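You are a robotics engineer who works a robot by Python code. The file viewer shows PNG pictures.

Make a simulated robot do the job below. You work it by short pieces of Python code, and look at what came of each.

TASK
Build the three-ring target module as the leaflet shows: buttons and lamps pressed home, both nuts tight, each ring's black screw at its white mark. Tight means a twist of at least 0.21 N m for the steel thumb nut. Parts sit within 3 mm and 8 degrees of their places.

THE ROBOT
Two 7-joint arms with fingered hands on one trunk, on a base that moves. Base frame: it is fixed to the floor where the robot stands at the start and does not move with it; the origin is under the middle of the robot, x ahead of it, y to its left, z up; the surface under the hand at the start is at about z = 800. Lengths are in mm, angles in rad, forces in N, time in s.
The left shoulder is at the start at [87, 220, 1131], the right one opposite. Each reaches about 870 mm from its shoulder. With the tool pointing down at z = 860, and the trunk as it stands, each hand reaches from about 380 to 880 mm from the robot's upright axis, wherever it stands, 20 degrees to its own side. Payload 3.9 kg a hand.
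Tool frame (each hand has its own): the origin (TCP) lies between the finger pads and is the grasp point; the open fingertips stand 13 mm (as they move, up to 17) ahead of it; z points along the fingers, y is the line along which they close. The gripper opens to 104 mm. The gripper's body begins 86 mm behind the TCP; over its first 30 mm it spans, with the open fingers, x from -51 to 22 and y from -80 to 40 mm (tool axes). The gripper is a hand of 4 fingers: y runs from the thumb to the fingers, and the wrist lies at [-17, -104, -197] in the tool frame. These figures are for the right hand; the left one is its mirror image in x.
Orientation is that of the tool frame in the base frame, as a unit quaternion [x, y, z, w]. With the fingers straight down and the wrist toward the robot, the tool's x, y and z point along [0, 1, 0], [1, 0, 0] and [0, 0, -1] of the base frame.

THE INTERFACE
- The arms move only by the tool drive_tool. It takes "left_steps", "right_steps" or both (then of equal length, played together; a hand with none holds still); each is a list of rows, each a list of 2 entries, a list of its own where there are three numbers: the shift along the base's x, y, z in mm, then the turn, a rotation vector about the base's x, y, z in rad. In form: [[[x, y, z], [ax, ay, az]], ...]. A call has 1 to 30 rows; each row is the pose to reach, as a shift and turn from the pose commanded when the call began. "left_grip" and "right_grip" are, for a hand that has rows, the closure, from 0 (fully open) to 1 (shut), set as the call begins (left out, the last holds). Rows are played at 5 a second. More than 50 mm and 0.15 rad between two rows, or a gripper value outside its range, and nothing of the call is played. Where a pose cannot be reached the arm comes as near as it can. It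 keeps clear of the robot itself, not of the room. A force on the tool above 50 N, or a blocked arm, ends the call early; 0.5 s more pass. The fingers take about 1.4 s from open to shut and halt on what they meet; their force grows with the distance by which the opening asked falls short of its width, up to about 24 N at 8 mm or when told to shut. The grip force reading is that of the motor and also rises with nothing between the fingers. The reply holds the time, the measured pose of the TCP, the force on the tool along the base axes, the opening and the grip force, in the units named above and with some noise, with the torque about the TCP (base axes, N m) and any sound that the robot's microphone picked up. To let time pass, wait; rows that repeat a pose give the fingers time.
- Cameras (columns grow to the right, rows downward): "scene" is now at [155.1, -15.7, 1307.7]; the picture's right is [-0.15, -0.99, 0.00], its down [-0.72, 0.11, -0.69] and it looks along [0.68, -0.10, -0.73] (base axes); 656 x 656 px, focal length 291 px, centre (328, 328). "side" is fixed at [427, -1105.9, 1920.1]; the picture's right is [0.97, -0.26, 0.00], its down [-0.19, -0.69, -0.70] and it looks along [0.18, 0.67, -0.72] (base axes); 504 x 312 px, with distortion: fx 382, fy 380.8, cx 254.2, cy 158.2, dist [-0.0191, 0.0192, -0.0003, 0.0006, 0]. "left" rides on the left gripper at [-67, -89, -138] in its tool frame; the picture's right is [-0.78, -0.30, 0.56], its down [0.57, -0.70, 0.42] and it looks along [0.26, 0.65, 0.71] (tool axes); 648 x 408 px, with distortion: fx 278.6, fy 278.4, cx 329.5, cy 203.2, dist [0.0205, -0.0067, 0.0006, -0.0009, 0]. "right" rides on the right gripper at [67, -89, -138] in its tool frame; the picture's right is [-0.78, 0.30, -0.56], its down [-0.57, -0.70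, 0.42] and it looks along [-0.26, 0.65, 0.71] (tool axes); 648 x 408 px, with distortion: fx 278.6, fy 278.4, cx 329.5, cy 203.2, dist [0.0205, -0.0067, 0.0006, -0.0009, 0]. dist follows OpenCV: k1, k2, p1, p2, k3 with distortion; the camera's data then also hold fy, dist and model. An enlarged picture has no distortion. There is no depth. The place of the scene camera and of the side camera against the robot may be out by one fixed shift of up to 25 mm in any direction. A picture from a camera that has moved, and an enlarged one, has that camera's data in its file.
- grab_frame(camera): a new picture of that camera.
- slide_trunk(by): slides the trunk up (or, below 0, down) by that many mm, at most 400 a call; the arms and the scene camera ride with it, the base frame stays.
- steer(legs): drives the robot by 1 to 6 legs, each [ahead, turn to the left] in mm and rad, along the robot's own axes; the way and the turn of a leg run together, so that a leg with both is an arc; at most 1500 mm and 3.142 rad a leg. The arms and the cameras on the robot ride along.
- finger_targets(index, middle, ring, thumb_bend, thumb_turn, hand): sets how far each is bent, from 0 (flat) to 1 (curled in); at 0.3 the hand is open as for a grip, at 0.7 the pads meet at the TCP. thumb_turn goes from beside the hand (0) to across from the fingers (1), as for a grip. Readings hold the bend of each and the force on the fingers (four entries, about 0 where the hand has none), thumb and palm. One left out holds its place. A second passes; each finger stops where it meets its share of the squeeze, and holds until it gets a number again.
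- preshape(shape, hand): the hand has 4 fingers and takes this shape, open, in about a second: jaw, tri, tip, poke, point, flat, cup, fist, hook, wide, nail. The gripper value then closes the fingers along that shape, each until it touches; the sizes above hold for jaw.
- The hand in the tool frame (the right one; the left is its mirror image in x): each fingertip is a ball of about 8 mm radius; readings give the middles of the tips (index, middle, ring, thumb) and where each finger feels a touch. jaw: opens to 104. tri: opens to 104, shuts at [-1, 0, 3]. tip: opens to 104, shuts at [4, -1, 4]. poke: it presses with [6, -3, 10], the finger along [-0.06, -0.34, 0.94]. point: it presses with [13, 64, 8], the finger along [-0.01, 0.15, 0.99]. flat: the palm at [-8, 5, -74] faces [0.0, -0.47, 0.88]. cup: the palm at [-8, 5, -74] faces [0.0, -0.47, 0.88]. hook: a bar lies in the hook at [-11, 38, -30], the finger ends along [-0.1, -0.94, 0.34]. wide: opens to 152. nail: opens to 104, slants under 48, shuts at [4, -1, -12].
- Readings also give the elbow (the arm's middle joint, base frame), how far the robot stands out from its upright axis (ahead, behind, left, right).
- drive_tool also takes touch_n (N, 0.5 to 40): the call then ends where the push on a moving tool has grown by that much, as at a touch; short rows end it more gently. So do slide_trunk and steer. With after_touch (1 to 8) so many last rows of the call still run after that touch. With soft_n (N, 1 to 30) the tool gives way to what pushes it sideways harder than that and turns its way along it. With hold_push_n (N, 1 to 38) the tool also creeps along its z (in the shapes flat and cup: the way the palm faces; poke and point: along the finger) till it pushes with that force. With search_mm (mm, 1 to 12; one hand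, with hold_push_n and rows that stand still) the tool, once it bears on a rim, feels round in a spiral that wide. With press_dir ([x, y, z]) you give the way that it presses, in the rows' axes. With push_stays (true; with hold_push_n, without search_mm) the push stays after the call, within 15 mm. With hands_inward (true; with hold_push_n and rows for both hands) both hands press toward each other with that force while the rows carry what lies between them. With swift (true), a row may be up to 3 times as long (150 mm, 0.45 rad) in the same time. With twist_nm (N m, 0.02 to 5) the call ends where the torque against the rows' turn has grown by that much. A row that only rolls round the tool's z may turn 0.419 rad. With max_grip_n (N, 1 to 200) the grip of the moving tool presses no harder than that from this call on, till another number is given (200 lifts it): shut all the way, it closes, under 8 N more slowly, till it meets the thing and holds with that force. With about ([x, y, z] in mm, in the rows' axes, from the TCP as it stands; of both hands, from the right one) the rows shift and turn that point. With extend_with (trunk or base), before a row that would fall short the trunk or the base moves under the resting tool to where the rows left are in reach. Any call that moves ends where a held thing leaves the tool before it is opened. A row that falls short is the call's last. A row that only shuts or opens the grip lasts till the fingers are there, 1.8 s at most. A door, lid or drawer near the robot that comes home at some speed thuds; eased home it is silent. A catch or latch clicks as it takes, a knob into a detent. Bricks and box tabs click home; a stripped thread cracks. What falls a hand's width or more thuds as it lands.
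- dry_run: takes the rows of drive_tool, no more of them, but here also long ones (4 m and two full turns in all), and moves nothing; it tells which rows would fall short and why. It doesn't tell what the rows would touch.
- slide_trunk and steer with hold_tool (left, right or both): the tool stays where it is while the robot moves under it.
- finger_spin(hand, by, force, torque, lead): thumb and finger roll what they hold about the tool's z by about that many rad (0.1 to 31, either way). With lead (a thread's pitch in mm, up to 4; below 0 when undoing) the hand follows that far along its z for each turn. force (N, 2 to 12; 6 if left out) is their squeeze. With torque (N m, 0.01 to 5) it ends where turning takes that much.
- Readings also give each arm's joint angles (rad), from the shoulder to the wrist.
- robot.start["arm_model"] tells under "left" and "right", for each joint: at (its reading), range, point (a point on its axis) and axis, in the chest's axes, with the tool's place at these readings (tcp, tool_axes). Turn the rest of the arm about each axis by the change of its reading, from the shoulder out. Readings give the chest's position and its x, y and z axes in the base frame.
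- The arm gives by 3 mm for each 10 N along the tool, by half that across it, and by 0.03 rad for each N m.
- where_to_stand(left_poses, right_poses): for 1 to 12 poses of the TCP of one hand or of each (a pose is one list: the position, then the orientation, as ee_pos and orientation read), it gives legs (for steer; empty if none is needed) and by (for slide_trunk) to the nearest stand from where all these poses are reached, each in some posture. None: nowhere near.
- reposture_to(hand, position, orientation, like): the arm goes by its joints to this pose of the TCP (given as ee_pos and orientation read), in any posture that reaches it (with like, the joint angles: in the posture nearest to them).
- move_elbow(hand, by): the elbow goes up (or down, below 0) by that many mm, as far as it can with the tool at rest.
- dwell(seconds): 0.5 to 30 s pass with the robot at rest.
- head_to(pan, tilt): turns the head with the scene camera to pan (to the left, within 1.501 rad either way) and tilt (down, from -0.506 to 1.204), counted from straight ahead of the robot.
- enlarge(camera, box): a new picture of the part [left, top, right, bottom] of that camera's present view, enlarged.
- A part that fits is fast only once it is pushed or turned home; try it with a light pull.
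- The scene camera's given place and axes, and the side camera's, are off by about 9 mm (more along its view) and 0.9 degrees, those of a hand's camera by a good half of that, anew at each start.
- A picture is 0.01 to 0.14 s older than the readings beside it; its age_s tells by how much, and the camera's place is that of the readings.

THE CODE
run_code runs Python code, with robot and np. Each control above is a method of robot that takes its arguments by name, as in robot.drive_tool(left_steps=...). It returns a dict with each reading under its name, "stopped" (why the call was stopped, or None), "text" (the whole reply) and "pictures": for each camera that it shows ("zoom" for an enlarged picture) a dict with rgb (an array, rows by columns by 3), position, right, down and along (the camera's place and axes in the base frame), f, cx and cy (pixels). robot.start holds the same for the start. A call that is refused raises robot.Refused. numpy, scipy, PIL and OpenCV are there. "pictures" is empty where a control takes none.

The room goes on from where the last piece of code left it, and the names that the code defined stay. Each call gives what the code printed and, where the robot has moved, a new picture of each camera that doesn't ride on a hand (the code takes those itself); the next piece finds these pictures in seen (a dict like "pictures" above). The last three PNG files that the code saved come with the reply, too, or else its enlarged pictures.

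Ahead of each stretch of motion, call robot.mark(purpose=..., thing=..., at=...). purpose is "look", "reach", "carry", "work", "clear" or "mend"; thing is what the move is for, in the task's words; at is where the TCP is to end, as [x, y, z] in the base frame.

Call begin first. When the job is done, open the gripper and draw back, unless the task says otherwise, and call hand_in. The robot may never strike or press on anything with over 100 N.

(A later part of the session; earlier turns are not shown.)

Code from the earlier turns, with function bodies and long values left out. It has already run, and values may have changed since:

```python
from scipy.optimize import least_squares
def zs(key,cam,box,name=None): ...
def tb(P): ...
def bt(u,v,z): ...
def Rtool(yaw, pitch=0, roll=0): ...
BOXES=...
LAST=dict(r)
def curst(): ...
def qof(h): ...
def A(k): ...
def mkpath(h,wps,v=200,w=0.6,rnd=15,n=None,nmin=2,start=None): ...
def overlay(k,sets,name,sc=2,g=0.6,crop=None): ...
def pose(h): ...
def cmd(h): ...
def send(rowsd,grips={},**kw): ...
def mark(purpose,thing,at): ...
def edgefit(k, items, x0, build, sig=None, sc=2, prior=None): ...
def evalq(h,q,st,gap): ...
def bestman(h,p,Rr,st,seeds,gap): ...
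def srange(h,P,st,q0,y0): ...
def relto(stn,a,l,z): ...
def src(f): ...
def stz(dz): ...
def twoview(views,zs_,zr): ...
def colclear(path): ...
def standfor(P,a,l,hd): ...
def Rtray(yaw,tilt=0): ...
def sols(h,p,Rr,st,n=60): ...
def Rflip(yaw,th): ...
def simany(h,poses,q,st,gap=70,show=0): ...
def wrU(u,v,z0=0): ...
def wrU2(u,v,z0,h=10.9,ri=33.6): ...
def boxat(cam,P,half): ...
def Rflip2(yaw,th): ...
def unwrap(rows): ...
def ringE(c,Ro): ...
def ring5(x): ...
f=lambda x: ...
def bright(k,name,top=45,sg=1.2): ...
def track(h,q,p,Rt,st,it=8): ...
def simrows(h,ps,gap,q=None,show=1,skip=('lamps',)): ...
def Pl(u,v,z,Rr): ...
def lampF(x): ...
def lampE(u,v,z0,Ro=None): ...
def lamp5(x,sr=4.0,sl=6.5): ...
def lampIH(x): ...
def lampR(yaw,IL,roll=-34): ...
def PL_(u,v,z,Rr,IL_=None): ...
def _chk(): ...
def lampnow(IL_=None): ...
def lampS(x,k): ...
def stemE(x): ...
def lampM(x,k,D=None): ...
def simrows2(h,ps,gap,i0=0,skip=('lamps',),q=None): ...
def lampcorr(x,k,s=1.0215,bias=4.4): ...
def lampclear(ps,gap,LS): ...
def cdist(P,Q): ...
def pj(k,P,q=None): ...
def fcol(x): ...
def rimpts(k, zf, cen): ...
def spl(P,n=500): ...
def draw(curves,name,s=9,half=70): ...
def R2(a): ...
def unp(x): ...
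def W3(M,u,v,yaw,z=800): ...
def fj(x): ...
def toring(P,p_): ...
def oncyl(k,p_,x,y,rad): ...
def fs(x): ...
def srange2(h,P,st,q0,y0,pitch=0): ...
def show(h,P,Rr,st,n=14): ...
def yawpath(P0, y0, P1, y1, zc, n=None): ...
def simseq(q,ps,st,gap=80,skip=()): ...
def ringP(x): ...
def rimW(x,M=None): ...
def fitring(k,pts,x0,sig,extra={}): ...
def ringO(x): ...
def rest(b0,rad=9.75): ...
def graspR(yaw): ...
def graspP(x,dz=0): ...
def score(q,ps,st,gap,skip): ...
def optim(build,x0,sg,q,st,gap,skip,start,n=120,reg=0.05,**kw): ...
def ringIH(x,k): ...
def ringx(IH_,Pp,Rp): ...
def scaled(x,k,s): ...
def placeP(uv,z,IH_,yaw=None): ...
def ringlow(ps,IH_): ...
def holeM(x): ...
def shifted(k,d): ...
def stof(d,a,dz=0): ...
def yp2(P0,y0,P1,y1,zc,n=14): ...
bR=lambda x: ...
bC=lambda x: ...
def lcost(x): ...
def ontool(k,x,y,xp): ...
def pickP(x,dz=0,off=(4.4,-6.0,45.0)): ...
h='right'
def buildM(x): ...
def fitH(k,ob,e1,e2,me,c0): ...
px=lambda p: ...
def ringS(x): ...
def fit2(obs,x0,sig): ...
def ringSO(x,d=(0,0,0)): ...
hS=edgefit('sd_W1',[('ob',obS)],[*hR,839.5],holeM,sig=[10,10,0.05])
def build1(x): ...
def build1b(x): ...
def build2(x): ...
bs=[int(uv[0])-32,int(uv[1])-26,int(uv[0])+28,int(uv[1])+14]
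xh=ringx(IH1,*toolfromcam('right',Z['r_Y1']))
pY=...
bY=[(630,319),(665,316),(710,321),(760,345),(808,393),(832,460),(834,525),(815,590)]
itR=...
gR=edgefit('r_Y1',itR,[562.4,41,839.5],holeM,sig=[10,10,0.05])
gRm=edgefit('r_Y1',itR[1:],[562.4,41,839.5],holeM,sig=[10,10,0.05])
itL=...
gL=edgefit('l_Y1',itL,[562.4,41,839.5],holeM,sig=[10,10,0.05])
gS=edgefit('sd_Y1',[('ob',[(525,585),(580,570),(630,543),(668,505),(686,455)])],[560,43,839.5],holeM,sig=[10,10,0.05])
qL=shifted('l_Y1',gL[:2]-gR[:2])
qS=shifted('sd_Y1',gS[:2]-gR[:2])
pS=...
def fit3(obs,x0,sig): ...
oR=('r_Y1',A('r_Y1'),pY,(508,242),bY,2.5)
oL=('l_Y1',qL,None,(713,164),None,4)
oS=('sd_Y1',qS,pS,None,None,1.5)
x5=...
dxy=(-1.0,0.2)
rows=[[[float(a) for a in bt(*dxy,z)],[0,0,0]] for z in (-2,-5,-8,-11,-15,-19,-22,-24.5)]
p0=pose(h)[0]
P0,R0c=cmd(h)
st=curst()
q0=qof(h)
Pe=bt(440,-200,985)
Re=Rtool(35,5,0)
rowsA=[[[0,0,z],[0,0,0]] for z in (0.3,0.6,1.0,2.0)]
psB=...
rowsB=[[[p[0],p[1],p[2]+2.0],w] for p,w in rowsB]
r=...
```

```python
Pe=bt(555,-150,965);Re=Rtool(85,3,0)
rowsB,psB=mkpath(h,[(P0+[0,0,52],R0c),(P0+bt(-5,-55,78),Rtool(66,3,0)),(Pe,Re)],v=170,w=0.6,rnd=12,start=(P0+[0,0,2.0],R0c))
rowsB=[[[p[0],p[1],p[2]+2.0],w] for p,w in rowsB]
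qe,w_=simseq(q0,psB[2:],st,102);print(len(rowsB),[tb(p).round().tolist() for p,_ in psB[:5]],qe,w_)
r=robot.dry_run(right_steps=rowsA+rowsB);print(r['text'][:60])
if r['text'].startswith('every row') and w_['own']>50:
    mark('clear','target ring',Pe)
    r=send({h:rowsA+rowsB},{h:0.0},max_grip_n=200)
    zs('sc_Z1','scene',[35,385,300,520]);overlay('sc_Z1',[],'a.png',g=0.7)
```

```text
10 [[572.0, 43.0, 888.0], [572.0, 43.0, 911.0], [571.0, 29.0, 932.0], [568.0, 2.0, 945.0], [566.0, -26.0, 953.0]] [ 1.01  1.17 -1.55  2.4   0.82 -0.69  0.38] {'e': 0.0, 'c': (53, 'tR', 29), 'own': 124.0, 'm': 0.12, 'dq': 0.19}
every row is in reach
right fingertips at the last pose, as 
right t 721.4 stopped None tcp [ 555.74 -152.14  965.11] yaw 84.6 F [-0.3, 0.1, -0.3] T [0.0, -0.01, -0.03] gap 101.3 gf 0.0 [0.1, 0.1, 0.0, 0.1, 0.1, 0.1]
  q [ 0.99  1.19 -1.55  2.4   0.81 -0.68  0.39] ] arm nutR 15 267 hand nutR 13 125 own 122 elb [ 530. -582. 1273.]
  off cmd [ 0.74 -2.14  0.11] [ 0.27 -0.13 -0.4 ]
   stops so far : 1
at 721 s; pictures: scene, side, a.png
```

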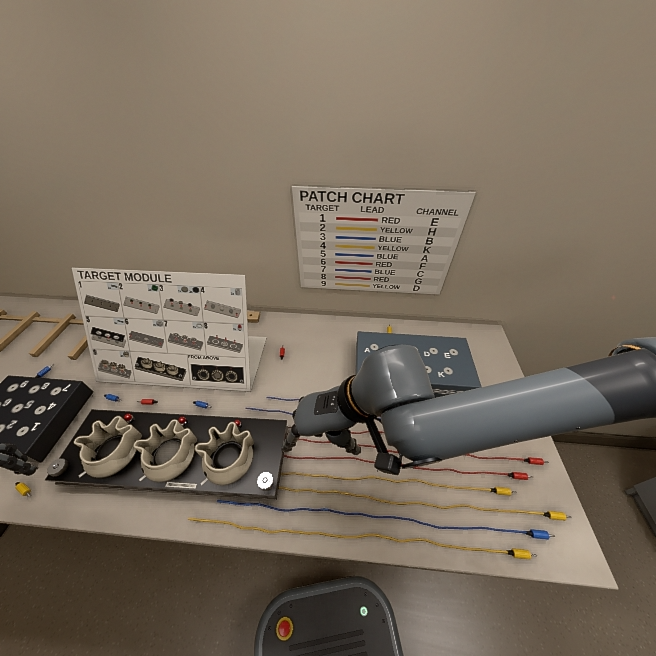

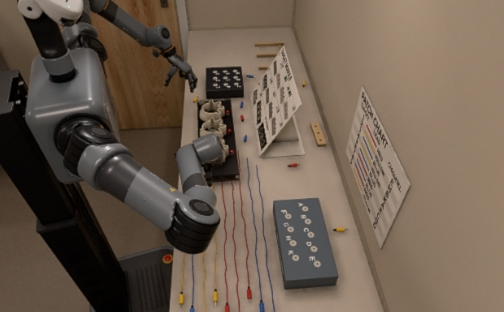

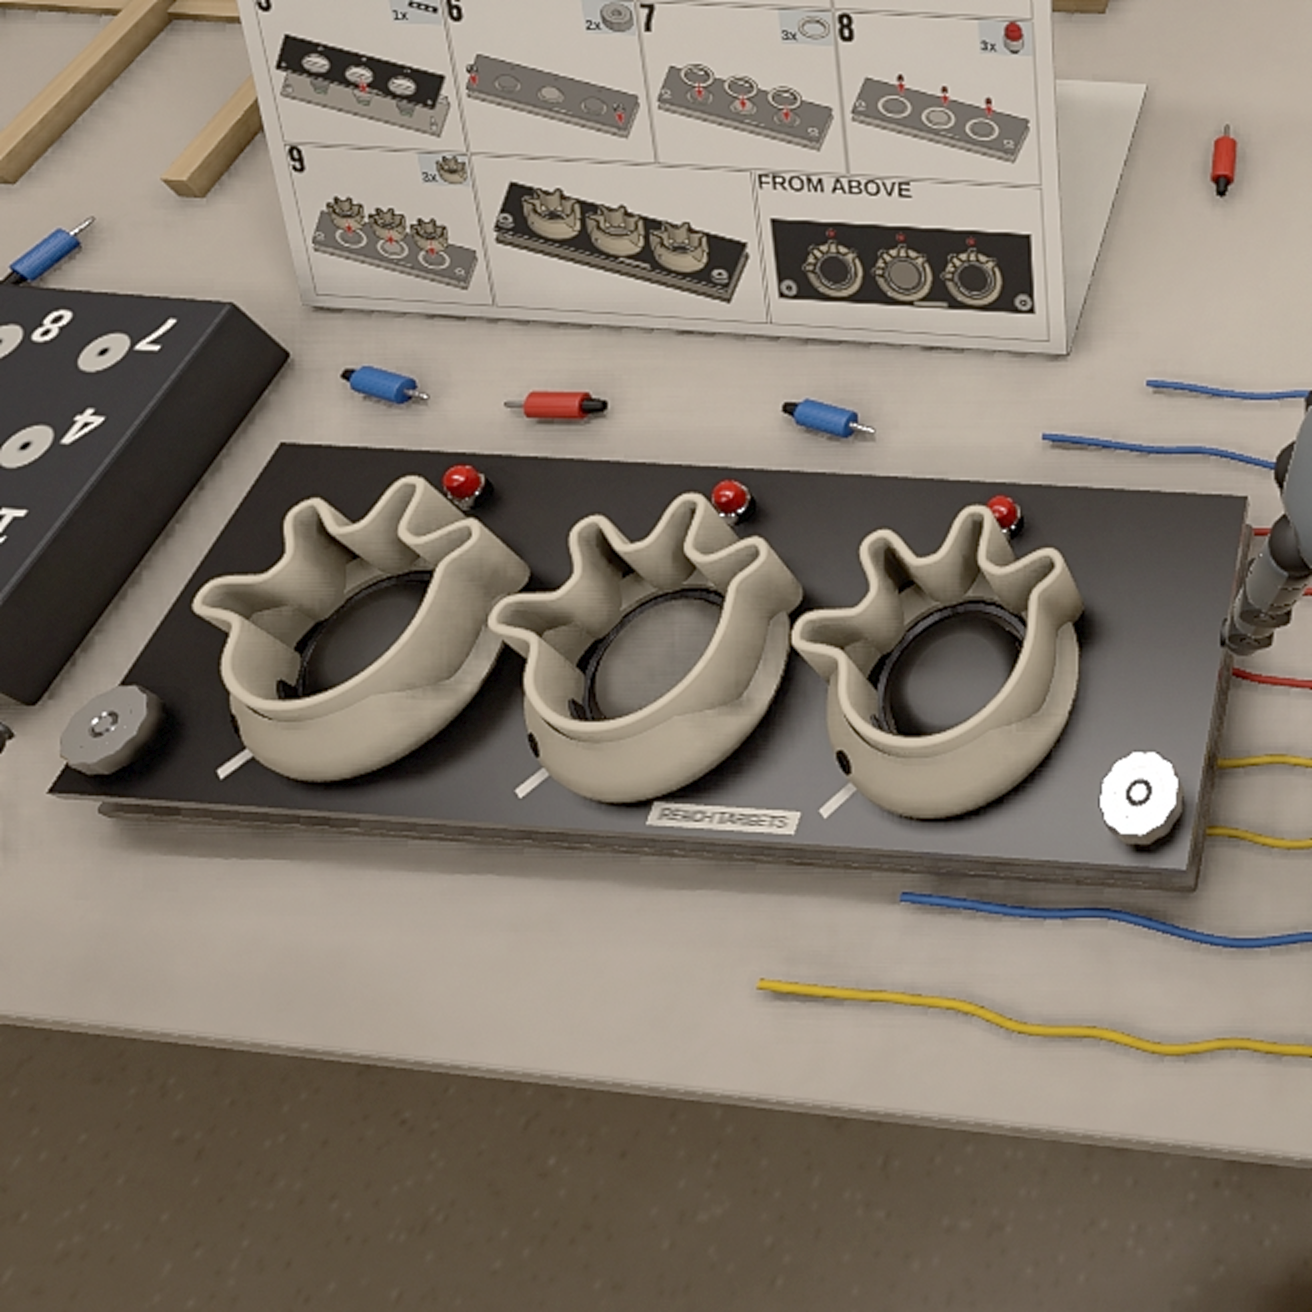

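```python
zs('sc_Z2','scene',[60,400,275,500])
cs=[(562.5,290.2),(562.4,165.3),(562.3,40.4)]
sets=[];marks=[]
for c_ in cs:
    x=np.r_[c_[0]-2.8,c_[1]+2.2+1.6*(c_[1]<200),831.4,-4,0,0]
    o=ringO(x);sets+= [o[0],o[3]]
    hm=holeM([x[0],x[1],839.5]);marks+=[hm['ml'],hm['mr'],hm['me']]
overlay('sc_Z2',[sets,marks],'a.png',g=0.7,crop=(0,330,1312,980))
zs('l_Z2','left',[130,0,640,330])
sets=[];marks=[]
for c_ in [(562.0,291.0),(562.0,165.7),(562.4,39.5)]:
    x=np.r_[c_[0],c_[1],831.4,-4,0,0]
    o=ringO(x);sets+= [o[0],o[3]]
    hm=holeM([x[0],x[1],839.5]);marks+=[hm['ml'],hm['mr'],hm['me']]
overlay('l_Z2',[sets,marks],'b.png',g=0.6)
zs('sc_Z3','scene',[125,345,255,395]);overlay('sc_Z3',[],'c.png',g=0.7,crop=(0,330,1312,980))
print(LAST['left_finger_gap'],LAST['right_finger_gap'],tb(pose('left')[0]))
```

```text
92.8 101.3 [437.6  349.64 963.57]
at 721 s; pictures: a.png, b.png, c.png
```

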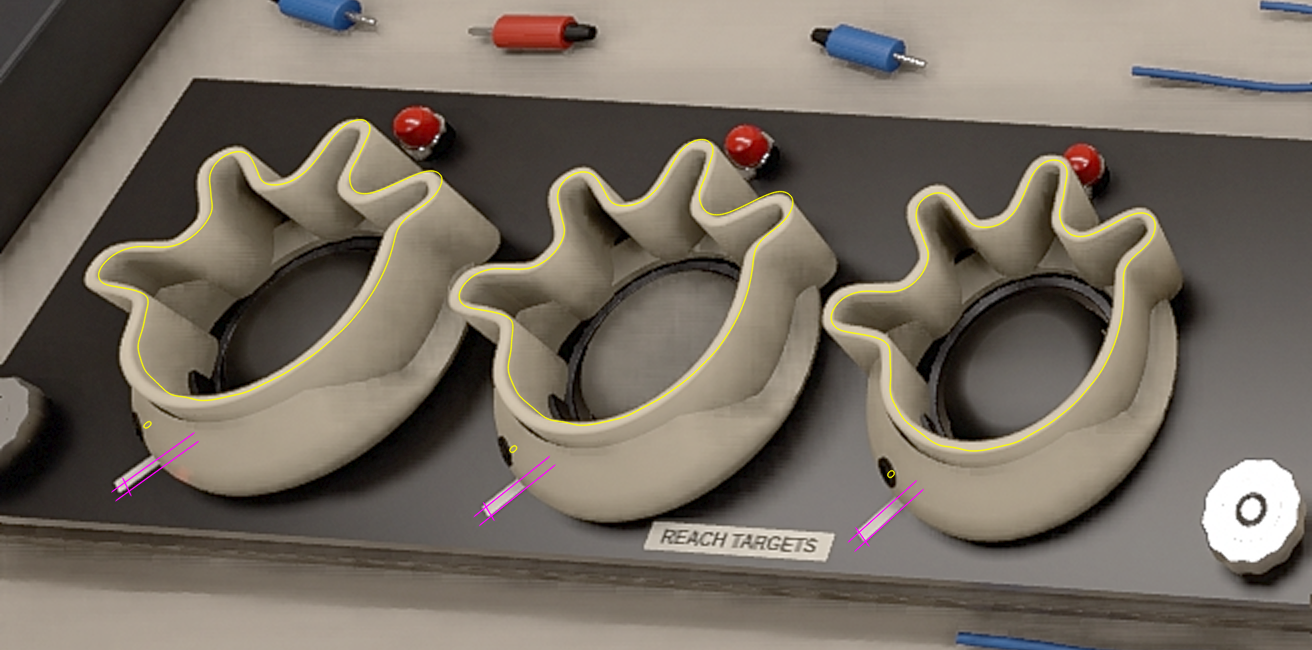

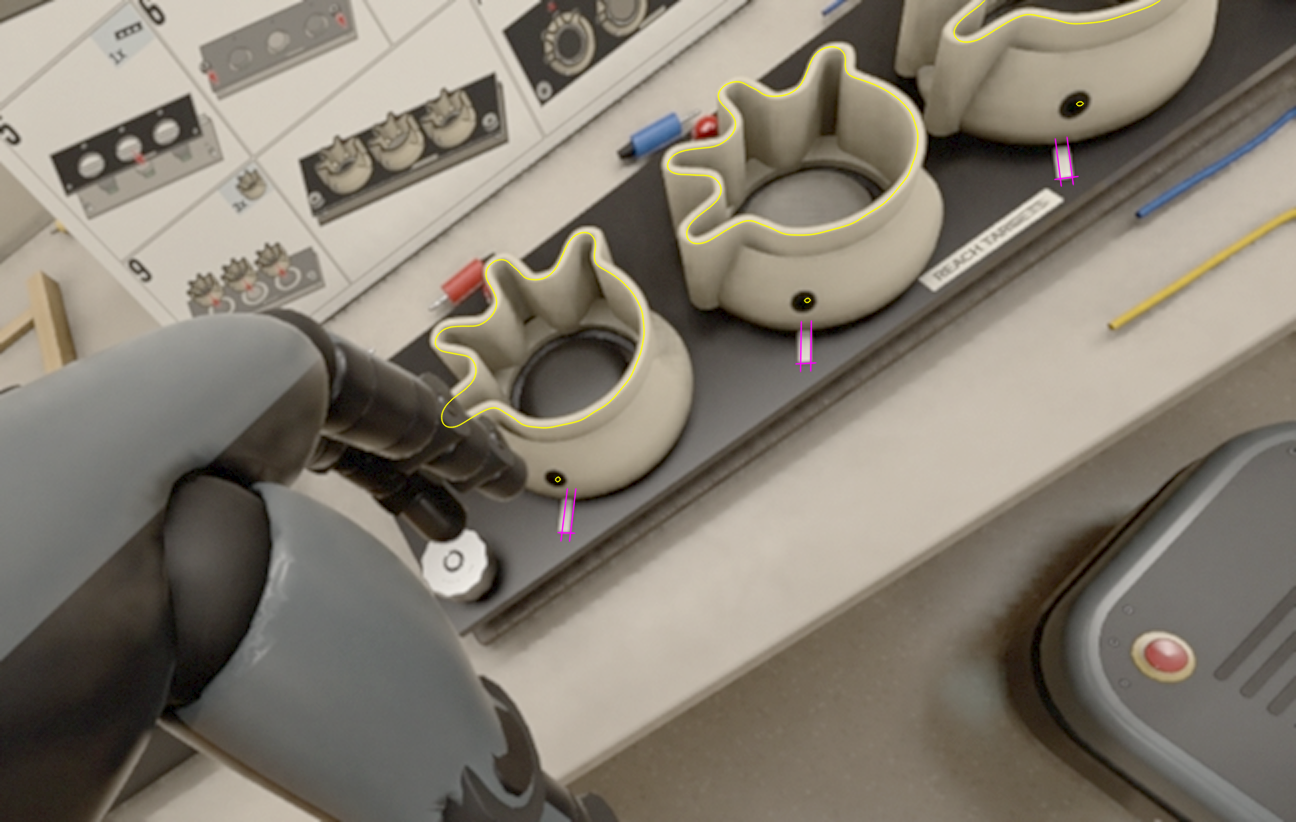

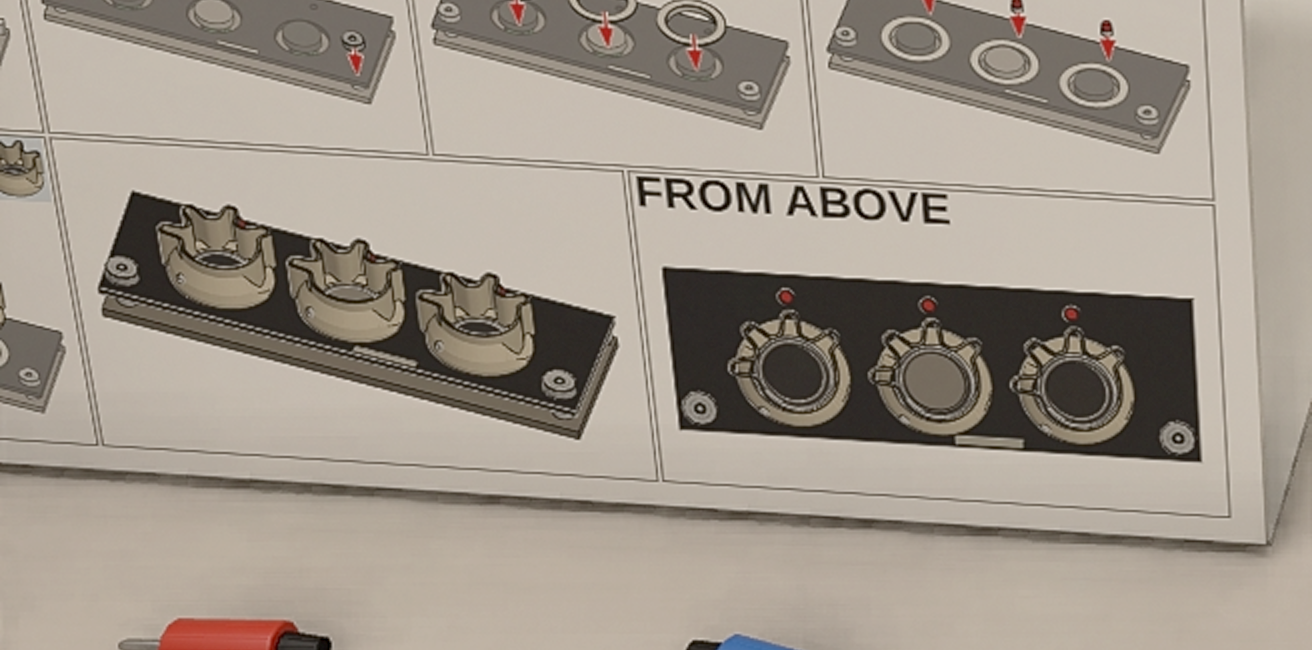

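Request:
hand_in()

```text
Handed in.
```

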